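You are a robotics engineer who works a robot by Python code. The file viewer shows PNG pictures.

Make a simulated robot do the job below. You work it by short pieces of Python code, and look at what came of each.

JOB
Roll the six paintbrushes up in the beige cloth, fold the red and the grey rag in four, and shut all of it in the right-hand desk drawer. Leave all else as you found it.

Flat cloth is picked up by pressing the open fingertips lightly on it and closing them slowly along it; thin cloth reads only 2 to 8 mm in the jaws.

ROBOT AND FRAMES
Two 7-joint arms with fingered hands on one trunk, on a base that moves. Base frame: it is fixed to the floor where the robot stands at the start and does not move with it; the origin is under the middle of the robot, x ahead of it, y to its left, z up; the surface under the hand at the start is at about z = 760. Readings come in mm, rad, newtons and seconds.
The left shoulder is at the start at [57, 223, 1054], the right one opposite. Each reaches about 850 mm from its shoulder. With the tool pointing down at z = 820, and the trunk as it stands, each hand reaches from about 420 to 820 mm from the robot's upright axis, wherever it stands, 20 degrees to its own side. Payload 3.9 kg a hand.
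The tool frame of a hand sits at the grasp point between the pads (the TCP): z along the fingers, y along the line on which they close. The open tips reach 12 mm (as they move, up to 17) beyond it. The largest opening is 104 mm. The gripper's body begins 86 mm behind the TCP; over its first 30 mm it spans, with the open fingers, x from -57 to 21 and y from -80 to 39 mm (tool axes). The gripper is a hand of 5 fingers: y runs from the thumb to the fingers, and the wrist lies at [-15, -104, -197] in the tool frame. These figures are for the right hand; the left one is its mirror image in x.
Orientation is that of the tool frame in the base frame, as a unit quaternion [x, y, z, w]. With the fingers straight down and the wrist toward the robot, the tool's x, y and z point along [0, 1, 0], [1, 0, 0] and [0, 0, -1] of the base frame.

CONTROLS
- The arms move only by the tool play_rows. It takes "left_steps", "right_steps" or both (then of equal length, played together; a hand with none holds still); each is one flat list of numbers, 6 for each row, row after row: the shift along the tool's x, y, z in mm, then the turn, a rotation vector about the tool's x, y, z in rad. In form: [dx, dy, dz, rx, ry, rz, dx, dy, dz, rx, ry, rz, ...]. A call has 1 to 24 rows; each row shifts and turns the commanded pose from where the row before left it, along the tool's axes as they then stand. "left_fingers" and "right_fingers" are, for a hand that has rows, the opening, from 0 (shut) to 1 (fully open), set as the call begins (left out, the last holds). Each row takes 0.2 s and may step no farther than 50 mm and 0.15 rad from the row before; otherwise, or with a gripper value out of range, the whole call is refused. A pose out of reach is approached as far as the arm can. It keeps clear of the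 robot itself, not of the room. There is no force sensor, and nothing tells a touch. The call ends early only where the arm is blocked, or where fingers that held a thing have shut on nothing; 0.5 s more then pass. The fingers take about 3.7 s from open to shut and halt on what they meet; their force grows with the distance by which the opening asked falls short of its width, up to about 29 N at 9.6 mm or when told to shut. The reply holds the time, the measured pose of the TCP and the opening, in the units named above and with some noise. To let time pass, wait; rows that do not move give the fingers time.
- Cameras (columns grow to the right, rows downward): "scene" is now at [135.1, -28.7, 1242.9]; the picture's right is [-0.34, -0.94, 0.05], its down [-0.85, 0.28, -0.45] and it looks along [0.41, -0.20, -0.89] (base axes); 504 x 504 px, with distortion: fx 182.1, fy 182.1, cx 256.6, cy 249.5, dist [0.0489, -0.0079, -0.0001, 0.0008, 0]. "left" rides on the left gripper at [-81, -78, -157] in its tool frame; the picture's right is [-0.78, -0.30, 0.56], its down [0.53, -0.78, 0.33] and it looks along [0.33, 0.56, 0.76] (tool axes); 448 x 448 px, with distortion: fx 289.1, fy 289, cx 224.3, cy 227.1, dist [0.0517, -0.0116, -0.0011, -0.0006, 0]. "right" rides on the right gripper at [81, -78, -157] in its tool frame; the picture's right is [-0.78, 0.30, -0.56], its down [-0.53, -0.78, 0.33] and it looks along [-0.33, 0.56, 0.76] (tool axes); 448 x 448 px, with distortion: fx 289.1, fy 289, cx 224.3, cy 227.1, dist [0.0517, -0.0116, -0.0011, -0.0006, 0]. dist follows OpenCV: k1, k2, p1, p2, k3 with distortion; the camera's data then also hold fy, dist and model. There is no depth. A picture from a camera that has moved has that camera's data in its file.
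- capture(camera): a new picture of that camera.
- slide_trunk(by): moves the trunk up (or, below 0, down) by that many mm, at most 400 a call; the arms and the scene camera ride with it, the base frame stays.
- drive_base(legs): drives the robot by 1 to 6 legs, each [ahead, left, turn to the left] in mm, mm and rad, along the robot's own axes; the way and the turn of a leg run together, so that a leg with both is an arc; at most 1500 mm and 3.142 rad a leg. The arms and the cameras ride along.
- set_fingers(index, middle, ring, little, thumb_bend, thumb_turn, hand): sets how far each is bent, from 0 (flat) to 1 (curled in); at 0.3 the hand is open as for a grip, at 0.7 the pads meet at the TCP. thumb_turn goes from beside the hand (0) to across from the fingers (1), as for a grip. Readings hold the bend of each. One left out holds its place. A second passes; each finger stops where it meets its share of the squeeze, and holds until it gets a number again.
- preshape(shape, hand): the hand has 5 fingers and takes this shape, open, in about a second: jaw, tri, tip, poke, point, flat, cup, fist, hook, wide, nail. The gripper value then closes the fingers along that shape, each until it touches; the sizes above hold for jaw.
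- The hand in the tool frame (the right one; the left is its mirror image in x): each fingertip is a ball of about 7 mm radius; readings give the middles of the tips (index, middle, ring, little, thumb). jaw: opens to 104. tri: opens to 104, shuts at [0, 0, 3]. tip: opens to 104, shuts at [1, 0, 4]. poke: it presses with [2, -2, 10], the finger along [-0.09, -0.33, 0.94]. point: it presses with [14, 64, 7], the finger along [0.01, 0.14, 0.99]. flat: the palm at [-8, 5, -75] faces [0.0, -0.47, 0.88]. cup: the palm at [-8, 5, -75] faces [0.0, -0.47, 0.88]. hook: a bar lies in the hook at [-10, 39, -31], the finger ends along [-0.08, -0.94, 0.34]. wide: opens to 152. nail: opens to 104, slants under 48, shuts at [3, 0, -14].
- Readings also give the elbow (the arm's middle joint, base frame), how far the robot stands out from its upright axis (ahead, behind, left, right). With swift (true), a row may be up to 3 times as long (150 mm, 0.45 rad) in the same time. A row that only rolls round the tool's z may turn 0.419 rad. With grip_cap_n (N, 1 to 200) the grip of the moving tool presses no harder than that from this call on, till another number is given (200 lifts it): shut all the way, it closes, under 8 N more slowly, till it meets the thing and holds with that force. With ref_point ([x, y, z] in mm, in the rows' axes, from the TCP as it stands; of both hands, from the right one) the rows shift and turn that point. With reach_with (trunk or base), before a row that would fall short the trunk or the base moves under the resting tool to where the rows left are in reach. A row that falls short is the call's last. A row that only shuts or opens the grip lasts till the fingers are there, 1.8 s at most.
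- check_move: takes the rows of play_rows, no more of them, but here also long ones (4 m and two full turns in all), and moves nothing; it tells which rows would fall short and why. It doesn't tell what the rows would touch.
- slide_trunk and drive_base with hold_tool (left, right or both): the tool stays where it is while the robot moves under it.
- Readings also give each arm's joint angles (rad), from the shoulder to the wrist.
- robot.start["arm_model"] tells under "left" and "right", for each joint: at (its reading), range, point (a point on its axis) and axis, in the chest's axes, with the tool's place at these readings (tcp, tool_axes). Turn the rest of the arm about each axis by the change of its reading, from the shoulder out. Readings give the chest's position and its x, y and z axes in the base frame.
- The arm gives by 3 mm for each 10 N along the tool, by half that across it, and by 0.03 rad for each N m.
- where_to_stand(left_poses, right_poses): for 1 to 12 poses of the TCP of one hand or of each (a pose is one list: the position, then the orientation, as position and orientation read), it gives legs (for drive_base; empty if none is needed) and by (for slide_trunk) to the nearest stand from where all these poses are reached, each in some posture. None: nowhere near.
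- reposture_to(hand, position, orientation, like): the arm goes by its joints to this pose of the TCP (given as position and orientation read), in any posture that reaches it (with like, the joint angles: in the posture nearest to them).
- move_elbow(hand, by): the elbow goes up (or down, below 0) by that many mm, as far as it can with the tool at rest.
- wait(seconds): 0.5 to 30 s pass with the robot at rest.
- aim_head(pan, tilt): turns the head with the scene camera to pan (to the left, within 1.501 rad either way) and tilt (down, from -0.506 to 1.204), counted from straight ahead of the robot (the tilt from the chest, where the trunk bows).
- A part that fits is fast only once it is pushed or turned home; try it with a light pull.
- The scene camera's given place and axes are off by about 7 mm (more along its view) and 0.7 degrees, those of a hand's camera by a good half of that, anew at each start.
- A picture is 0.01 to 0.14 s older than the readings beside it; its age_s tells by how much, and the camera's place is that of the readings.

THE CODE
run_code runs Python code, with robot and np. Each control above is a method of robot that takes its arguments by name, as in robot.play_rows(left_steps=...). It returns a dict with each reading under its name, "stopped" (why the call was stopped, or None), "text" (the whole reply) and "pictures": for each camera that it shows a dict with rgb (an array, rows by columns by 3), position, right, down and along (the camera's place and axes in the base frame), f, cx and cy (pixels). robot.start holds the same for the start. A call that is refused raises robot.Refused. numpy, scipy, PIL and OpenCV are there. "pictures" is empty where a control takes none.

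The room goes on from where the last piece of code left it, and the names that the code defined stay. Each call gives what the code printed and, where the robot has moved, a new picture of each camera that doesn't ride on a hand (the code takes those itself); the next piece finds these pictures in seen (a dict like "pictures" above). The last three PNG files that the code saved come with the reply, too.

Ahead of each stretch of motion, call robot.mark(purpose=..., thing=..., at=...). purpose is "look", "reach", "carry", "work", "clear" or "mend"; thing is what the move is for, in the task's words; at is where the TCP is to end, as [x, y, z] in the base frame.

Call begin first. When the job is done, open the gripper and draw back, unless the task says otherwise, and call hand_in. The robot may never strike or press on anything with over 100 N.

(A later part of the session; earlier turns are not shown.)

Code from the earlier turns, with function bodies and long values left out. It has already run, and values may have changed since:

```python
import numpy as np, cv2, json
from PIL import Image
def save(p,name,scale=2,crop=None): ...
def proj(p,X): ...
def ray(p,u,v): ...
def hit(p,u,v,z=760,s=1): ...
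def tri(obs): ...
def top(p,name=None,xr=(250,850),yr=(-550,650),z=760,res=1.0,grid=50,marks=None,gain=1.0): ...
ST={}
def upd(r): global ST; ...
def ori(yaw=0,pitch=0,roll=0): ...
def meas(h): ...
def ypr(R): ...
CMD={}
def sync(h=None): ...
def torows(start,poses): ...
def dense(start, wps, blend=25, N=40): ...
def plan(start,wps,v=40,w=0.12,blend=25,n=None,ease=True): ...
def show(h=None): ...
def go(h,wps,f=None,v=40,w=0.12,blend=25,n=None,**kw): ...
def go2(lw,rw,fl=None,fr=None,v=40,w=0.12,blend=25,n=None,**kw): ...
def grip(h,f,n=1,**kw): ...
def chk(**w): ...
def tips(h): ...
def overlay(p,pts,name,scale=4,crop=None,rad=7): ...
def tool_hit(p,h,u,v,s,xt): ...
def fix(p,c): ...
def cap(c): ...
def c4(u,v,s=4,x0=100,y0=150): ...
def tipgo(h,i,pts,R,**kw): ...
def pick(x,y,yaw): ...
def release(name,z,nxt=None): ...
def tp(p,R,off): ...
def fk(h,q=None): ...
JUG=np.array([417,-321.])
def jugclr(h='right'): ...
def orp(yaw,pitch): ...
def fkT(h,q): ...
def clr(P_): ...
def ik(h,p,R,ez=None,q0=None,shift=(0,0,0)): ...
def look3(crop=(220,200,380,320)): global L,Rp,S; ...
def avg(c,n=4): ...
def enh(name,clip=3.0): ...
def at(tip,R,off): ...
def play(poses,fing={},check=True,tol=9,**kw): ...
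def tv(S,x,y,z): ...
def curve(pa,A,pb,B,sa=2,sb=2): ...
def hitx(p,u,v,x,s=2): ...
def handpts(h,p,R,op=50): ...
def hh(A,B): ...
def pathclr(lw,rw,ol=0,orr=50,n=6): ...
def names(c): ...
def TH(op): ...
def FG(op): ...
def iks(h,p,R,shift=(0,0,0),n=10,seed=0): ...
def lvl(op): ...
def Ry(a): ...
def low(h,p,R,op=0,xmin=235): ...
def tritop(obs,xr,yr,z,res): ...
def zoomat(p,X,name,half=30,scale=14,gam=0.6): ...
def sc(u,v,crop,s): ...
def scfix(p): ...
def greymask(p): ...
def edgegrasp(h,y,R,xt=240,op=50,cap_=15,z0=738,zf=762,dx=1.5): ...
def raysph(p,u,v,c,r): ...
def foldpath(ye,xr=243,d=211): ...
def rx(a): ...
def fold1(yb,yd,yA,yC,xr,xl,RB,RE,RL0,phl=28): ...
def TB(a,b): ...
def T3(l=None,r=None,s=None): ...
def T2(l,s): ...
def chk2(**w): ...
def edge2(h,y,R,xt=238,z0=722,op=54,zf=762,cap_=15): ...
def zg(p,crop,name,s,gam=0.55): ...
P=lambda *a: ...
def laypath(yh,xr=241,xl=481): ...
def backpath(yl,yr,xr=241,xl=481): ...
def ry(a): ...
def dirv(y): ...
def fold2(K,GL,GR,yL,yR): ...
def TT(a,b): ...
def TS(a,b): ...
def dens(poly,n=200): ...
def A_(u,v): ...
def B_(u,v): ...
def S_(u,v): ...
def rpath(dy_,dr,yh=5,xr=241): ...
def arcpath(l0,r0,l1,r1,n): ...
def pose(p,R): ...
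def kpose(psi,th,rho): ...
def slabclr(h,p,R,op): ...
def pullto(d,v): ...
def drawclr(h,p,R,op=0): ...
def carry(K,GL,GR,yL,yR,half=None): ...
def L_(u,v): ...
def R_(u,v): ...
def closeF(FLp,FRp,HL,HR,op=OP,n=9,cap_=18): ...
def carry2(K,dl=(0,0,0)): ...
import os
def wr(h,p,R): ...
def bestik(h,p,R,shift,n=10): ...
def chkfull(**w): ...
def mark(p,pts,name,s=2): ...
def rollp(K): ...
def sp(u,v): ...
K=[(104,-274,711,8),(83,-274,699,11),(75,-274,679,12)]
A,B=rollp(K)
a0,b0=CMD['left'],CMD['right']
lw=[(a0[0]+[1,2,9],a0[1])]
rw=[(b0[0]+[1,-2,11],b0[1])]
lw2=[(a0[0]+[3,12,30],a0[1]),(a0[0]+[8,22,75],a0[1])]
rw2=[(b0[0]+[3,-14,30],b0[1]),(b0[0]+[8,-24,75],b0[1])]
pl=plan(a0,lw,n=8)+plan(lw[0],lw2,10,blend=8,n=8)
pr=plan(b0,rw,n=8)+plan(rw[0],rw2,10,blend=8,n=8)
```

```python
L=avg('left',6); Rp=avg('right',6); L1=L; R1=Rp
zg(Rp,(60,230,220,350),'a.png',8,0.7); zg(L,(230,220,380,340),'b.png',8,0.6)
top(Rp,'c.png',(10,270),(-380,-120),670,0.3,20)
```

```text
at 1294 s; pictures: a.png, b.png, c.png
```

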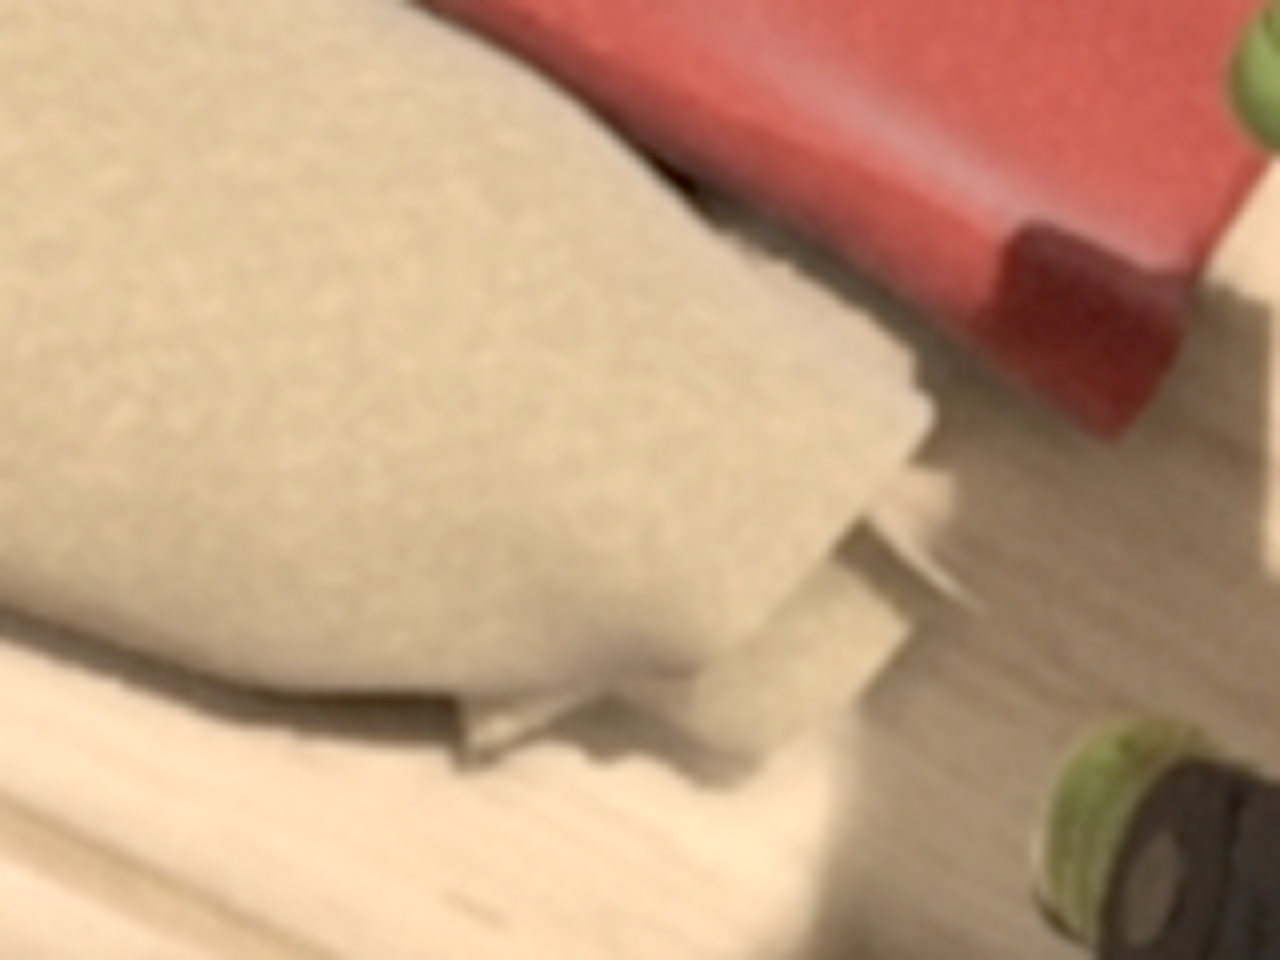

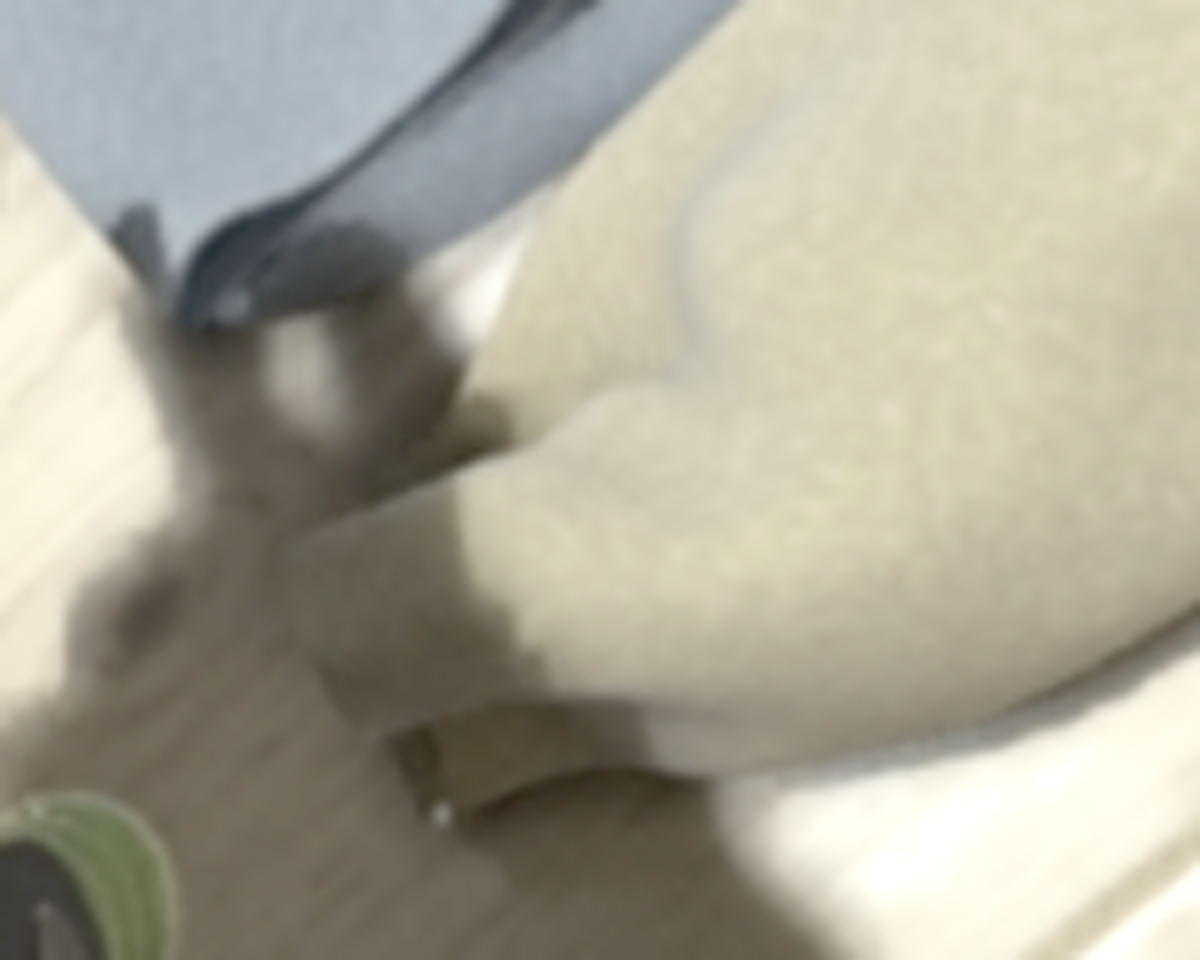

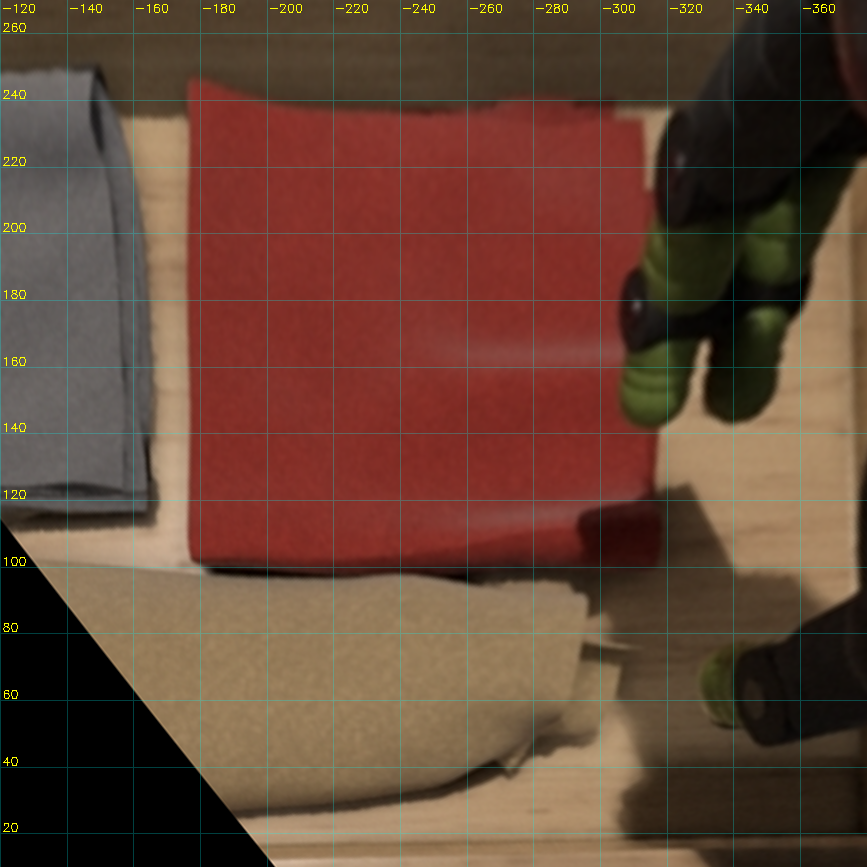

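```python
RK=kpose(11,3,47); print(np.round(RK.as_matrix(),2), np.round(RK.apply([-15,-104,-197])), np.round(RK.apply([81,-78,-157])))
for x in (-70,-30,100,270):
    e,q,P_=bestik('right',P(x,-175,684),RK,(0,0,0),4); print(x,round(e,1),np.round(q,2),np.round(P_[3]))
print(ST['right_joint angles'])
S=avg('scene',6); save(S,'c.png',4,(100,140,440,440))
```

```text
[[-0.1   0.17  0.98]
 [ 0.72 -0.66  0.19]
 [ 0.68  0.73 -0.05]] [-209.   20.  -76.] [-175.   80.    6.]
-70 0.0 [-0.31  0.09 -0.92  0.62  0.96  2.    0.4 ] [-283. -255.  893.]
-30 0.0 [-0.23  0.14 -1.05  0.68  1.09  1.96  0.34] [-258. -269.  888.]
100 0.0 [-0.01  0.12 -1.    0.64  1.14  1.76  0.34] [-188. -263.  880.]
270 18.3 [ 0.36 -0.11 -0.31  0.13 -2.59 -1.54 -2.58] [ -63. -197.  906.]
[0.723, 1.265, -1.585, 2.171, 0.258, -0.881, 1.363]
at 1294 s; pictures: c.png
```

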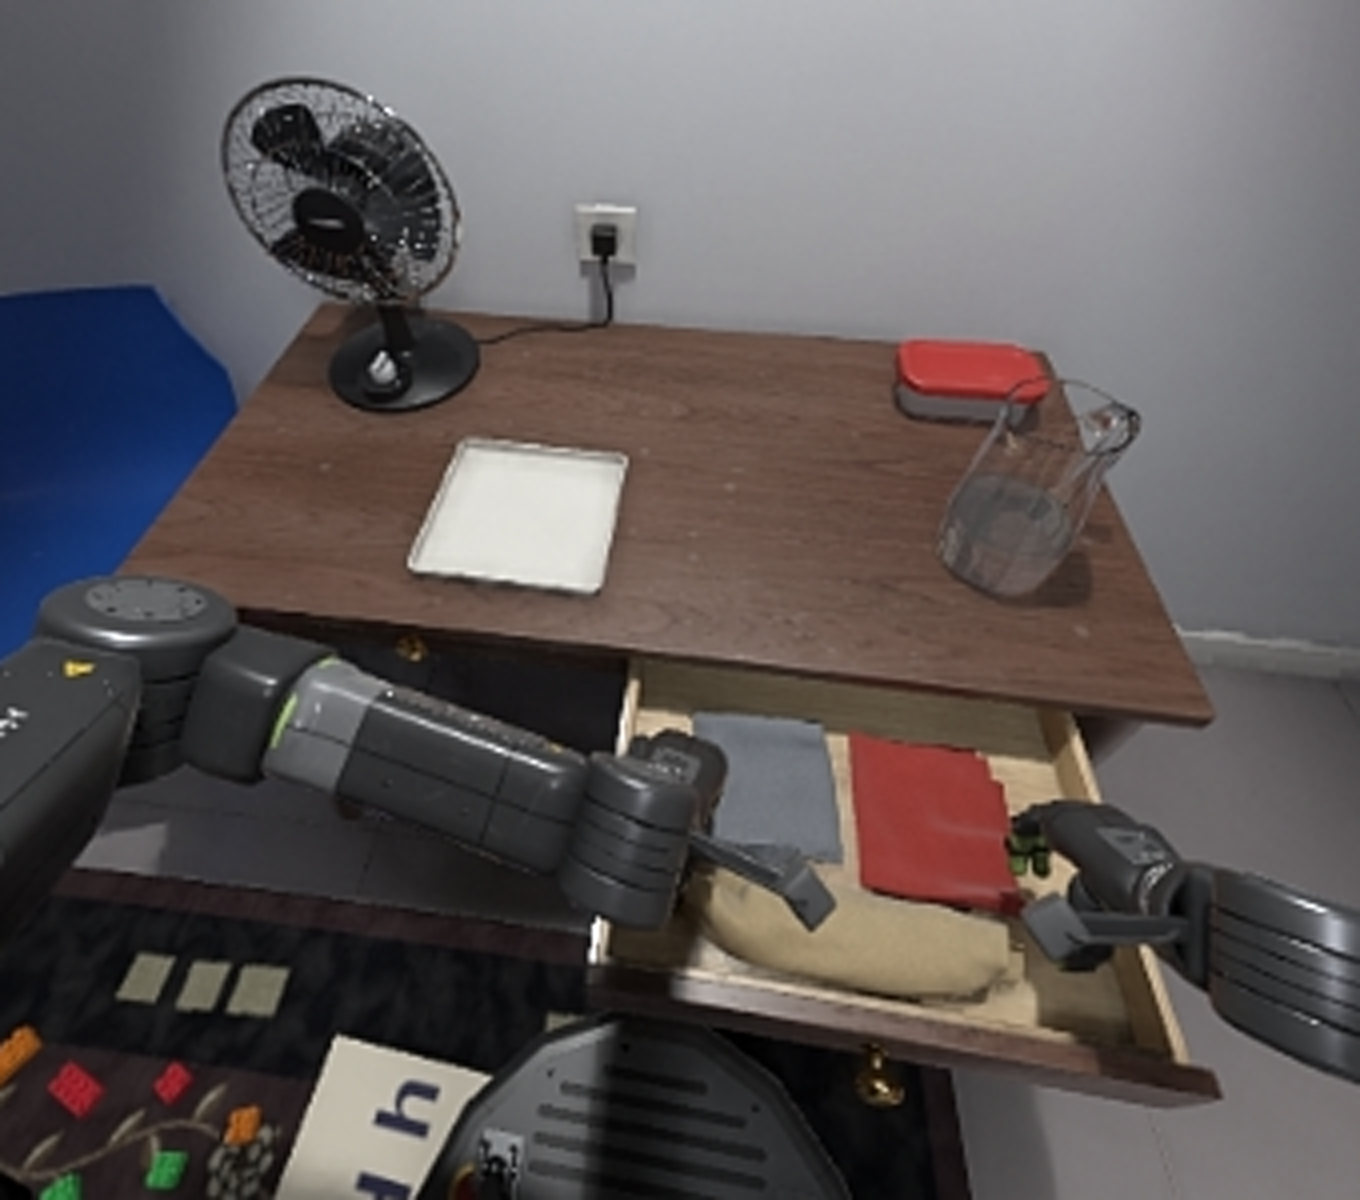

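```python
def pushpath(yaw,pit,roll,y,zt=676,op=46):
    Rr=ori(yaw,pit,roll); off=[-2.5,7+op/2,3.5]
    pre=[(P(20,y-25,775),ori(yaw*0.6,pit*0.25,roll*0.3)),(P(-55,y-15,760),ori(yaw,pit*0.65,roll*0.7)),at(P(-40,y,zt+12),Rr,off),at(P(-18,y,zt),Rr,off)]
    push=[at(P(x,y+0.012*(x+10),zt),Rr,off) for x in (100,200,291)]
    return pre,push
for yaw,pit,roll,y in ((0,-55,0,-270),(10,-55,0,-260),(20,-55,0,-250),(10,-50,0,-260),(10,-55,20,-260),(10,-55,-20,-260),(25,-50,0,-240)):
    pre,push=pushpath(yaw,pit,roll,y)
    ps=plan(CMD['right'],pre,20,0.1,25)
    print(yaw,pit,roll,y,chk2(right=pre+push)[:170],'| slab',slabclr('right',*push[-1],46),'drawer',[drawclr('right',*a,46) for a in ps][::2])
```

```text
0 -55 0 -270 every row is in reach | slab 13.4 drawer [35.5, 28.2, 29.1, 43.4, 37.1, 21.9, 26.0, 5.4]
10 -55 0 -260 every row is in reach | slab 10.8 drawer [35.5, 28.3, 29.2, 43.2, 35.2, 17.5, 21.6, 1.0]
20 -55 0 -250 every row is in reach | slab 7.0 drawer [35.9, 27.9, 29.0, 36.3, 40.0, 19.1, 15.7, 4.9]
10 -50 0 -260 every row is in reach | slab 4.1 drawer [35.4, 28.8, 30.1, 42.5, 32.5, 17.1, 21.4, 0.9]
10 -55 20 -260 every row is in reach | slab 10.1 drawer [35.8, 28.0, 28.9, 37.6, 34.8, 14.9, 13.8, 2.4]
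10 -55 -20 -260 every row is in reach | slab 9.4 drawer [35.5, 28.2, 29.1, 42.1, 37.2, 21.4, 25.2, 4.5]
25 -50 0 -240 every row is in reach | slab -1.2 drawer [35.8, 28.4, 29.7, 41.0, 33.6, 11.6, 15.2, -5.4]
at 1294 s; pictures: scene
```

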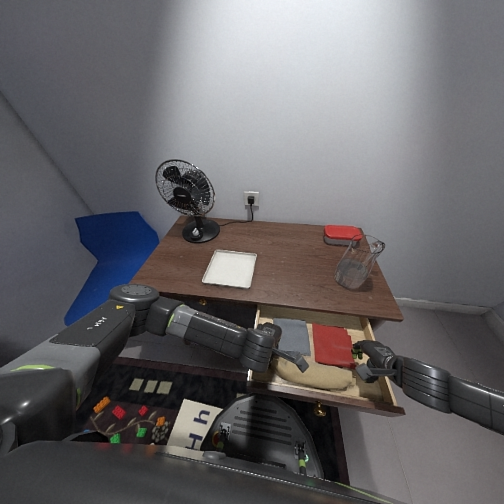

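```python
pre,push=pushpath(0,-57,0,-265,zt=672)
pre[-1]=(pre[-1][0]+[-3,0,0],pre[-1][1])
lw=[(P(100,20,815),ori(-12,0,0)),(P(150,190,870),ori(-8,-20,0))]
n=plan(CMD['right'],pre,[24,24,22,12],0.11,25,'count')
pr=plan(CMD['right'],pre,[24,24,22,12],0.11,25,n); pl=plan(CMD['left'],lw,30,0.11,25,n)
print(n,chk2(left=pl,right=pr),min(drawclr('right',*a,46) for a in pr),min(drawclr('left',*a,46) for a in pl),slabclr('right',*push[-1],46))
robot.mark(purpose='reach',thing='right-hand desk drawer',at=[float(v) for v in pre[-1][0]])
play({'left':pl,'right':pr}); show(); print(tips('right').tolist())
S=avg('scene',8); Rp=avg('right',4); L=avg('left',4); save(Rp,'b.png',2); save(L,'a.png',2); save(S,'c.png',7,(235,290,415,425))
```

```text
15 every row is in reach 8.4 38.9 19.2
left [151.8 189.4 870.3] [ -7.9 -19.8  -0.1] err [ 1.8 -0.6  0.3] open 46.1 elbow [-74.0, 501.0, 1127.1] q [ 1.04  1.18 -1.85  2.4  -0.27 -1.13  1.7 ]
right [ -39.8 -262.8  648.3] [  0.2 -57.   -0.2] err [ 0.5 -0.3 -0.4] open 46.4 elbow [-219.0, -414.0, 930.0] q [-0.08  0.62 -1.63  1.15 -1.63 -1.77  2.6 ]
[[-19.6, -254.0, 671.2], [-20.2, -271.8, 671.6], [-90.0, -288.6, 672.7], [-96.1, -298.9, 675.4], [-53.9, -263.2, 620.6]]
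at 1298 s; pictures: scene, b.png, a.png, c.png
```

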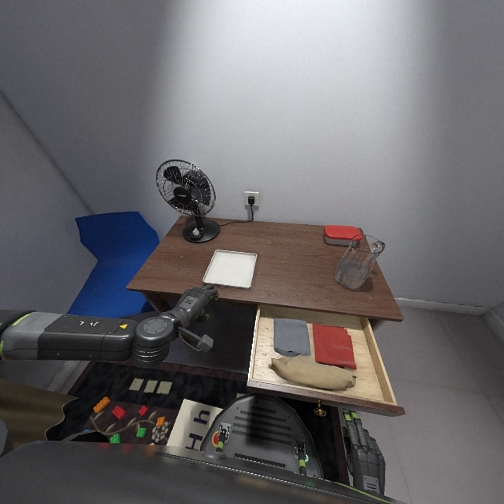

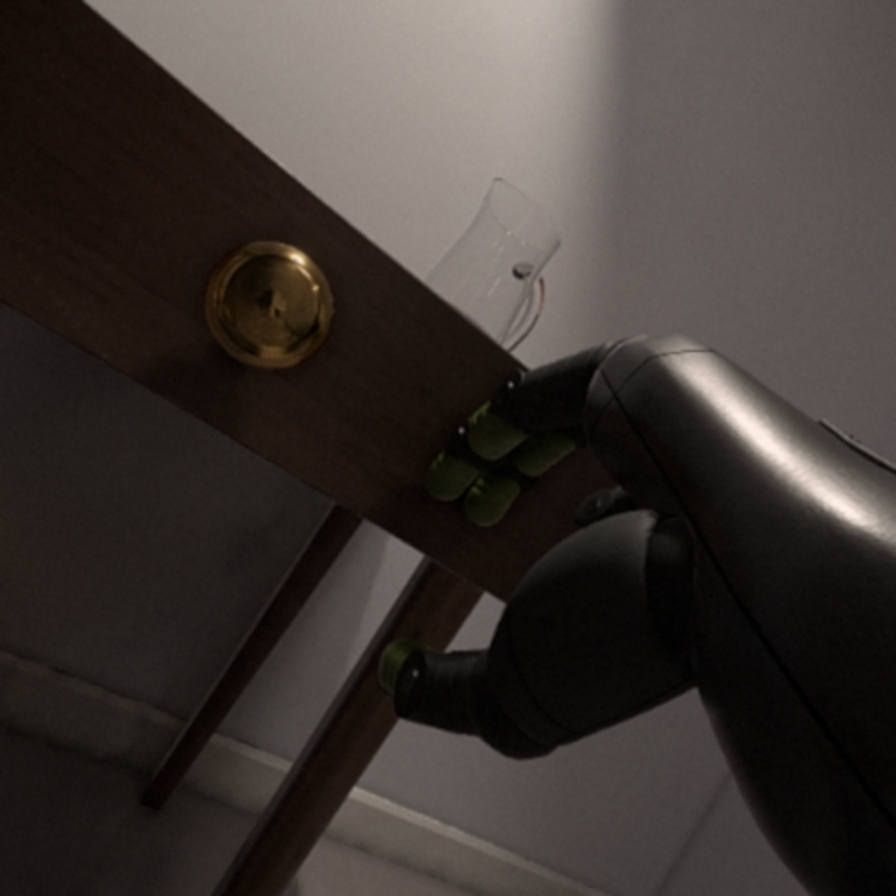

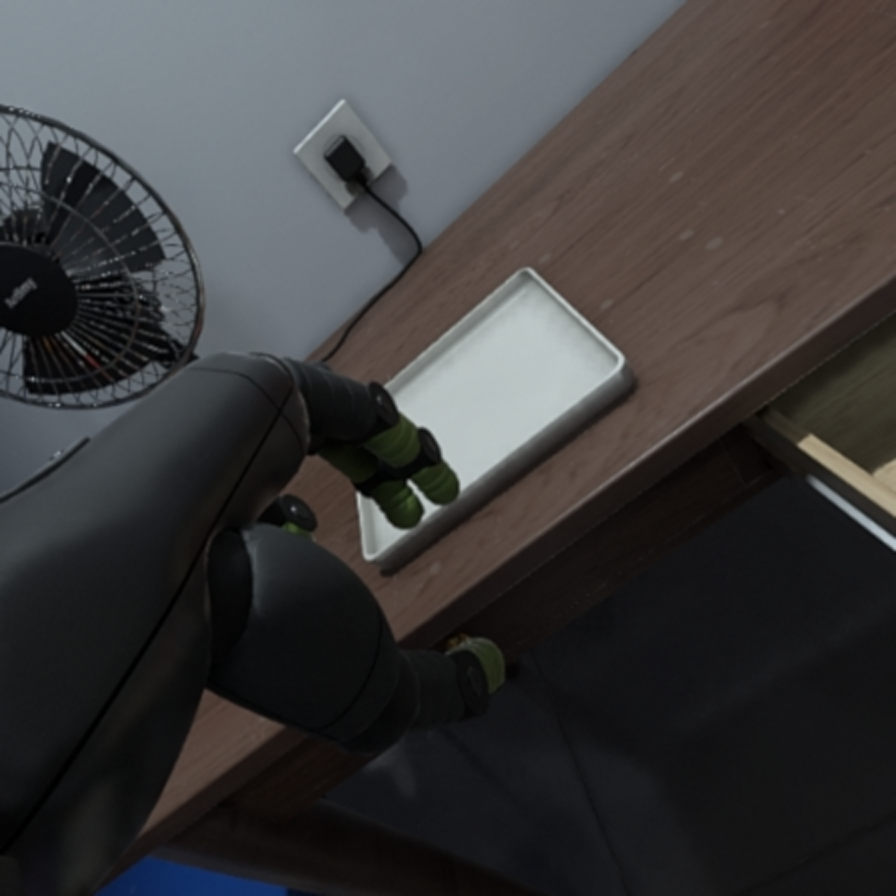

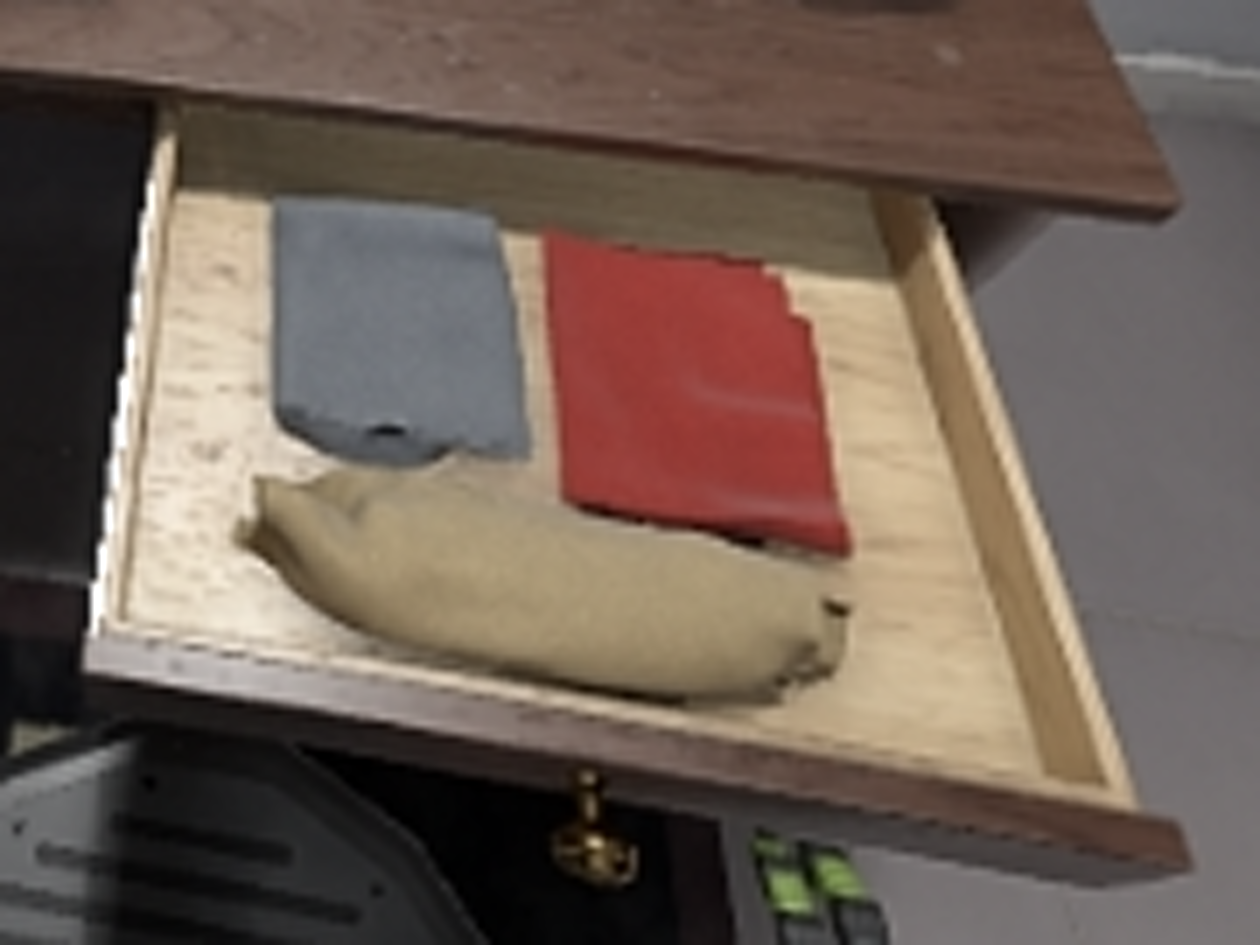

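```python
def s7(u,v): return (235+(u+.5)/7-.5,290+(v+.5)/7-.5)
def l8(u,v): return (230+(u+.5)/8-.5,220+(v+.5)/8-.5)
Xg=hit(L1,*l8(180,322),z=665); d=proj(S,Xg)-np.array(s7(275,418)); print(Xg,d)
S2=dict(S); S2['cx']=S['cx']-d[0]; S2['cy']=S['cy']-d[1]
print('tip',tri([(L1,*l8(285,555),1),(S2,*s7(255,477),1)]))
print('tip low',tri([(L1,*l8(365,735),1),(S2,*s7(258,520),1)]))
print('flap corner',tri([(L1,*l8(440,815),1),(S2,*s7(236,538),1)]))
for z in (680,700,720,740): print(z,np.round(hit(L1,*l8(285,555),z=z)),np.round(hit(S2,*s7(255,477),z=z)))
```

```text
[122.00814504 -30.52435094 665.        ] [-0.01060747  0.6555859 ]
tip (array([ 93.29784753, -22.42337259, 662.17630515]), [0.26088922627204125, 0.2608892262720172])
tip low (array([ 66.61434651, -24.92783197, 691.2507186 ]), [0.5259208624407413, 0.5259208624407747])
flap corner (array([ 63.6493216 , -16.19185792, 657.54553146]), [2.7478567599859813, 2.747856759985995])
680 [ 88. -27. 680.] [ 89. -22. 680.]
700 [ 82. -32. 700.] [ 83. -21. 700.]
720 [ 77. -37. 720.] [ 77. -21. 720.]
740 [ 71. -42. 740.] [ 71. -21. 740.]
at 1298 s; pictures: none, as the robot has not moved
```

```python
RP=ori(0,-57,0); off=[-2.5,30,3.5]
wp=[at(P(x,-265+0.012*(x+10),672),RP,off) for x in (5,245,284)]
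print(chk2(right=wp+[at(P(294,-261.4,672),RP,off)]))
robot.mark(purpose='work',thing='right-hand desk drawer',at=[float(v) for v in wp[-1][0]])
go('right',wp,v=[9,20,9],blend=0.1)
show(); print(tips('right').tolist())
S=avg('scene',4); Rp=avg('right',4); L=avg('left',4); save(Rp,'b.png',2); save(L,'a.png',2); save(S,'c.png',7,(235,260,415,395))
```

```text
every row is in reach
left [152.4 189.5 870. ] [ -7.9 -19.8  -0.1] err [ 2.4 -0.5  0. ] open 46.1 elbow [-74.0, 501.0, 1127.1] q [ 1.04  1.18 -1.85  2.4  -0.27 -1.13  1.69]
right [ 265.6 -259.5  649.4] [  0.2 -57.   -0.2] err [ 0.9 -0.5  0.7] open 45.8 elbow [-78.0, -366.0, 926.0] q [ 0.4   0.45 -1.5   0.83 -1.5  -1.23  2.74]
[[285.8, -250.7, 672.3], [285.2, -268.5, 672.7], [215.4, -285.3, 673.8], [209.3, -295.6, 676.5], [251.5, -259.9, 621.7]]
at 1303 s; pictures: scene, b.png, a.png, c.png
```

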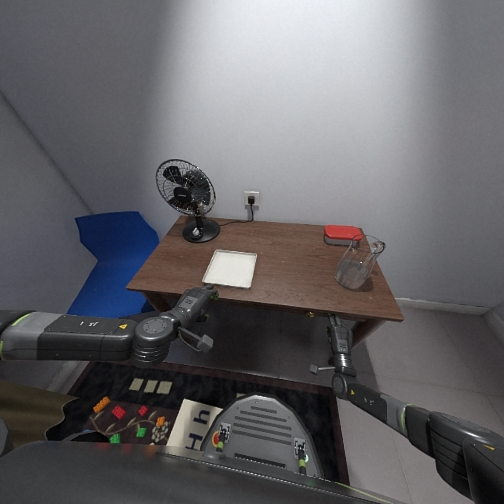

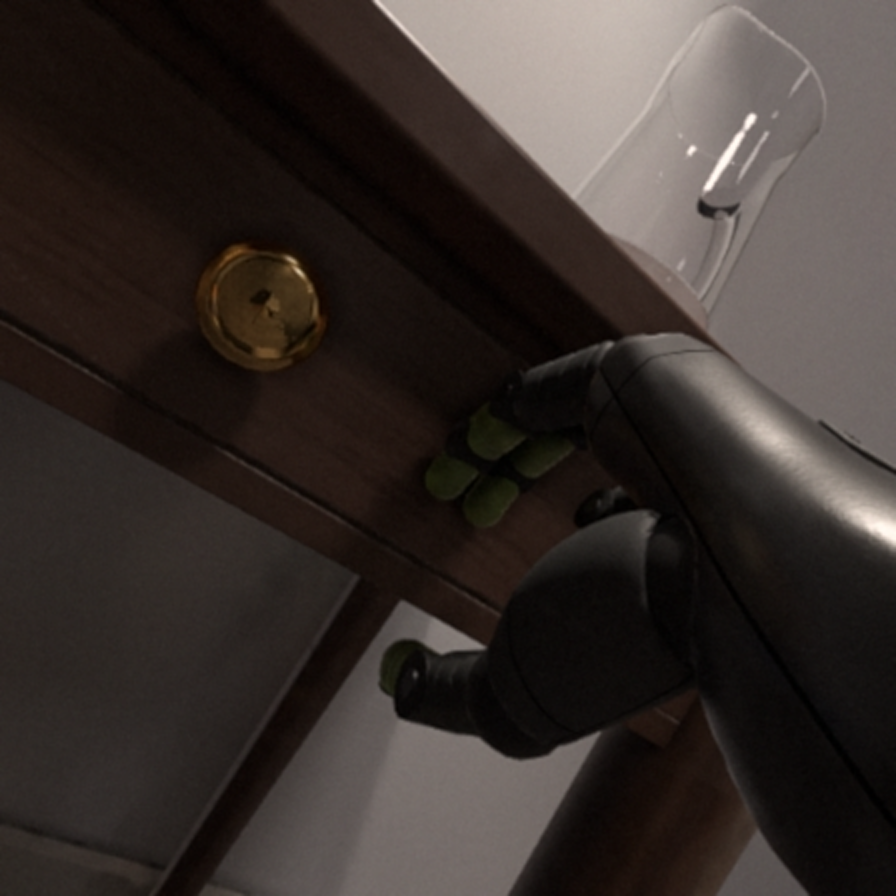

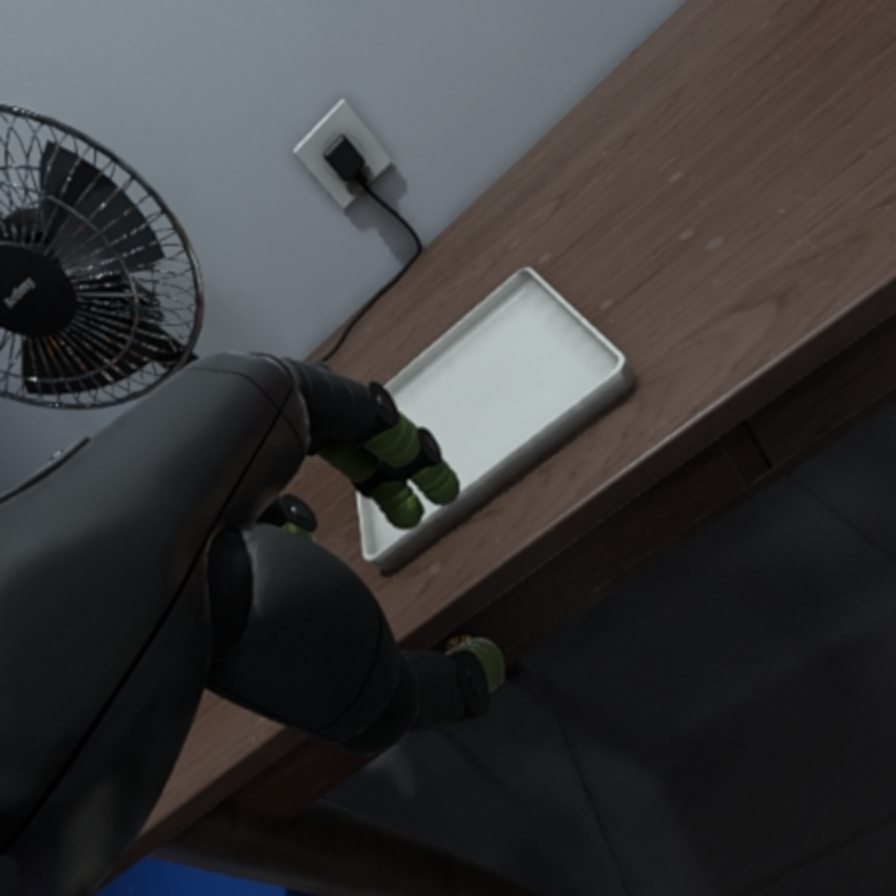

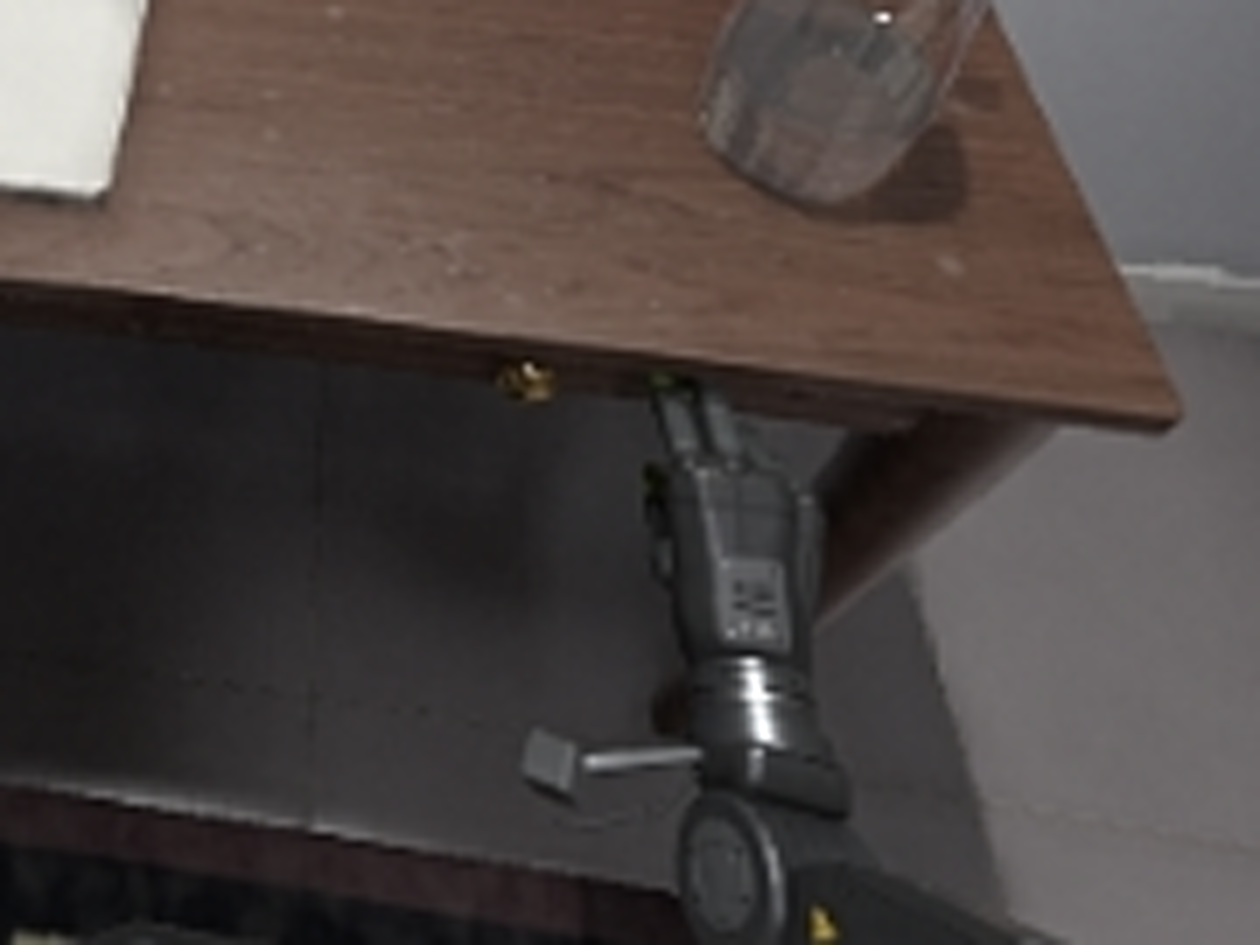

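```python
Ra=Rp; La=L
go('right',[at(P(292,-261.4,672),RP,off)],n=4)
show(); print(tips('right').tolist())
Rp=avg('right',6); L=avg('left',6)
zg(La,(330,170,448,270),'t0.png',6,0.4); zg(L,(330,170,448,270),'t1.png',6,0.4)
Image.fromarray(np.hstack([np.array(Image.open('t0.png')),np.array(Image.open('t1.png'))])).save('a.png')
zg(Ra,(0,40,260,330),'t0.png',3,0.45); zg(Rp,(0,40,260,330),'t1.png',3,0.45)
Image.fromarray(np.hstack([np.array(Image.open('t0.png')),np.array(Image.open('t1.png'))])).save('b.png'); os.remove('t0.png'); os.remove('t1.png')
```

```text
left [151.2 189.4 870.5] [ -7.9 -19.9  -0.1] err [ 1.2 -0.6  0.5] open 46.1 elbow [-74.0, 501.0, 1127.1] q [ 1.04  1.18 -1.85  2.4  -0.27 -1.13  1.69]
right [ 268.4 -259.3  650.6] [  0.3 -57.4  -0.3] err [-4.3 -0.4  1.9] open 44.0 elbow [-76.0, -364.0, 926.0] q [ 0.41  0.45 -1.5   0.81 -1.5  -1.23  2.75]
[[285.8, -250.8, 670.8], [286.0, -268.5, 673.2], [218.1, -285.1, 674.7], [212.0, -295.4, 677.3], [254.5, -259.7, 622.8]]
at 1304 s; pictures: scene, a.png, b.png
```

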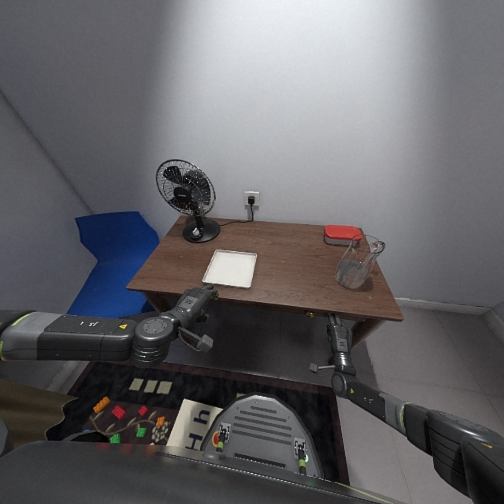

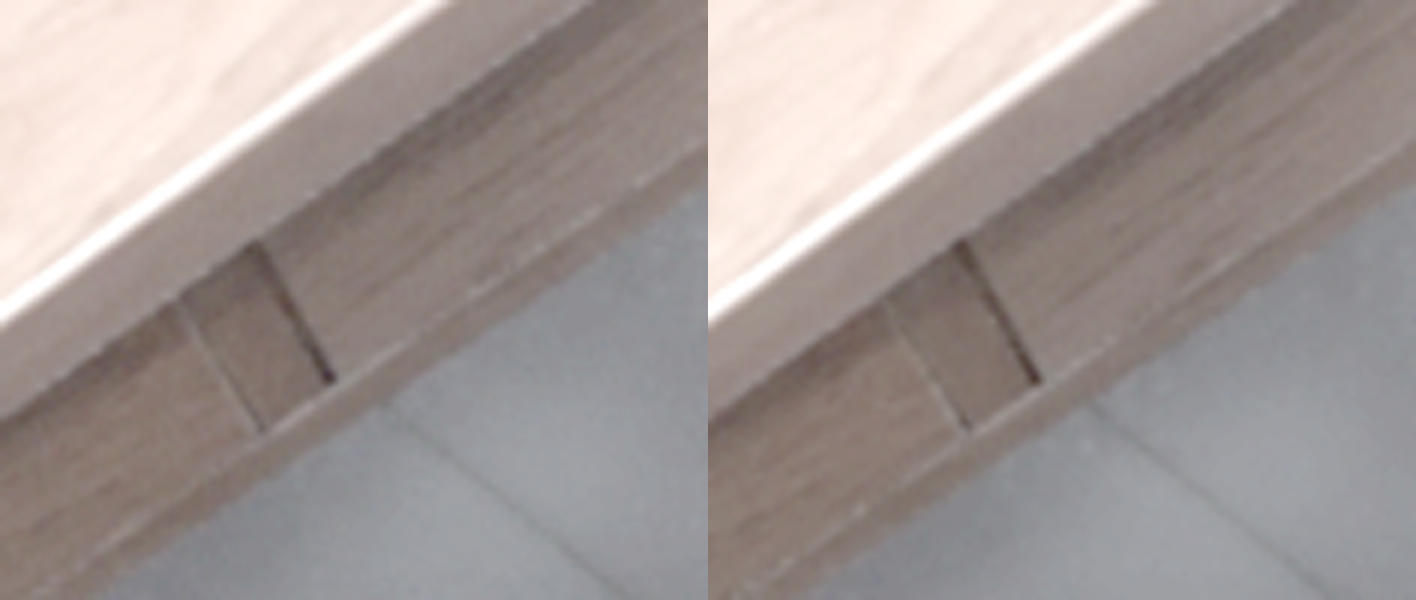

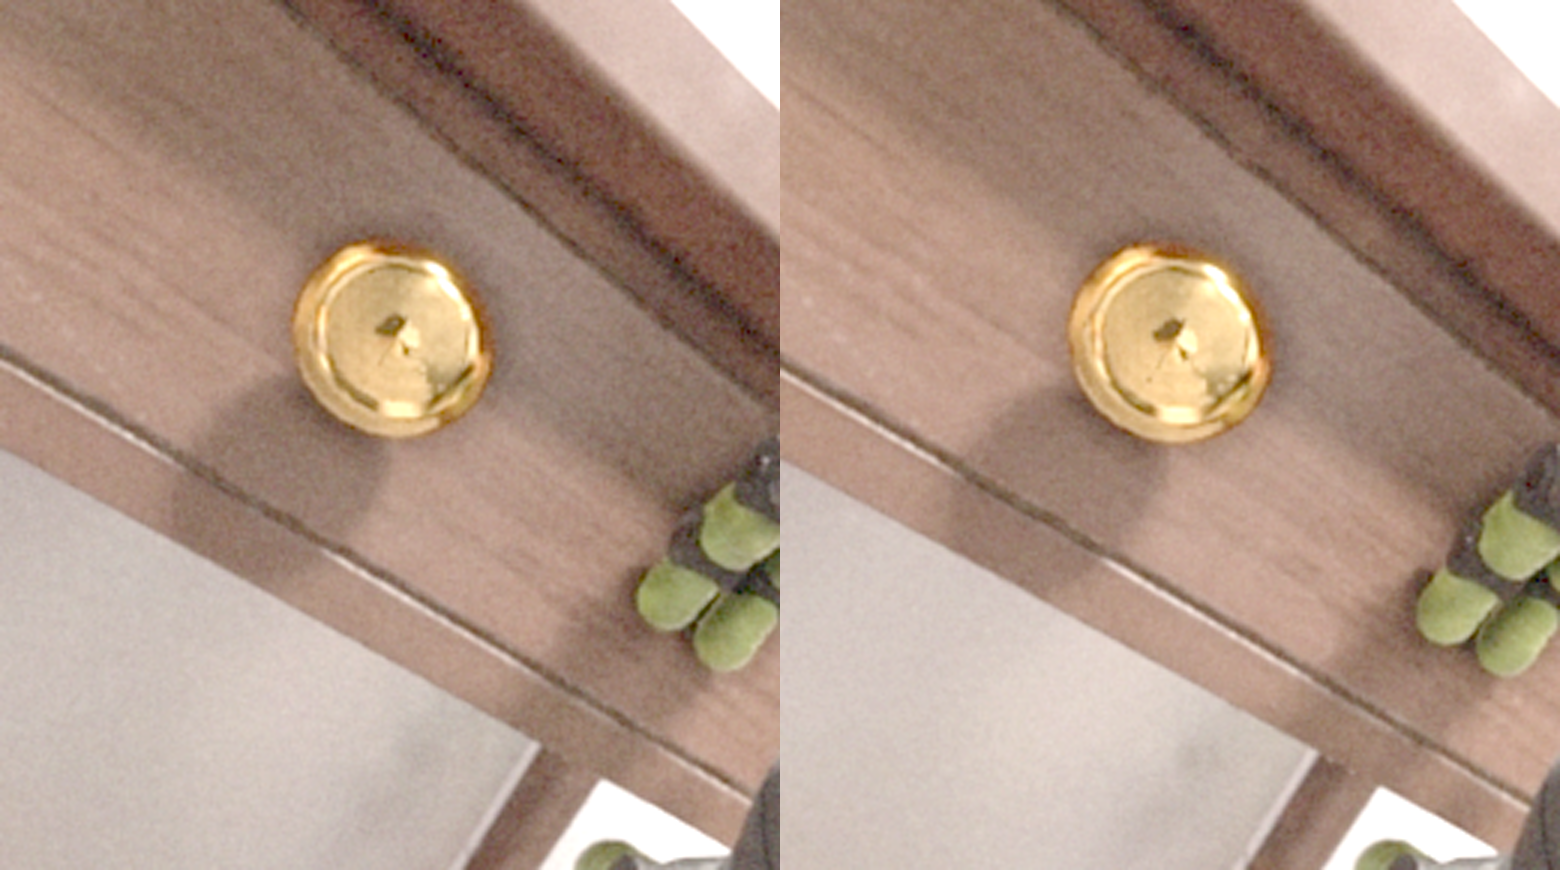

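```python
p0,R_=CMD['right']
rw=[(p0+[-60,0,2],R_),(P(120,-275,700),ori(0,-48,0))]
print(chk2(right=rw))
robot.mark(purpose='clear',thing='right-hand desk drawer',at=[120.,-275.,700.])
pr=plan(CMD['right'],rw,[22,28],0.1,20); n=len(pr)
play({'right':pr[:3]})
rest=pr[3:]+[pr[-1]]*3
play({'right':rest,'left':[CMD['left']]*len(rest)},{'right':1.0,'left':1.0})
show()
S=avg('scene',6); Rp=avg('right',6); L=avg('left',6)
zg(Rp,(0,0,448,448),'b.png',2,0.5); save(S,'c.png',3,(40,130,460,480))
Image.fromarray(cv2.resize(robot.start['pictures']['scene']['rgb'],None,fx=2,fy=2,interpolation=cv2.INTER_CUBIC)).save('a.png')
```

```text
every row is in reach
left [151.9 189.1 870.3] [ -7.9 -19.8  -0.1] err [ 1.9 -0.9  0.3] open 103.8 elbow [-74.0, 501.0, 1127.1] q [ 1.04  1.18 -1.85  2.4  -0.27 -1.13  1.7 ]
right [ 120.1 -275.9  700.4] [  0.1 -48.1  -0. ] err [ 0.1 -0.9  0.4] open 96.3 elbow [-151.9, -477.0, 983.0] q [ 0.19  0.86 -1.52  1.59 -1.4  -1.33  2.39]
at 1312 s; pictures: scene, b.png, c.png, a.png
```

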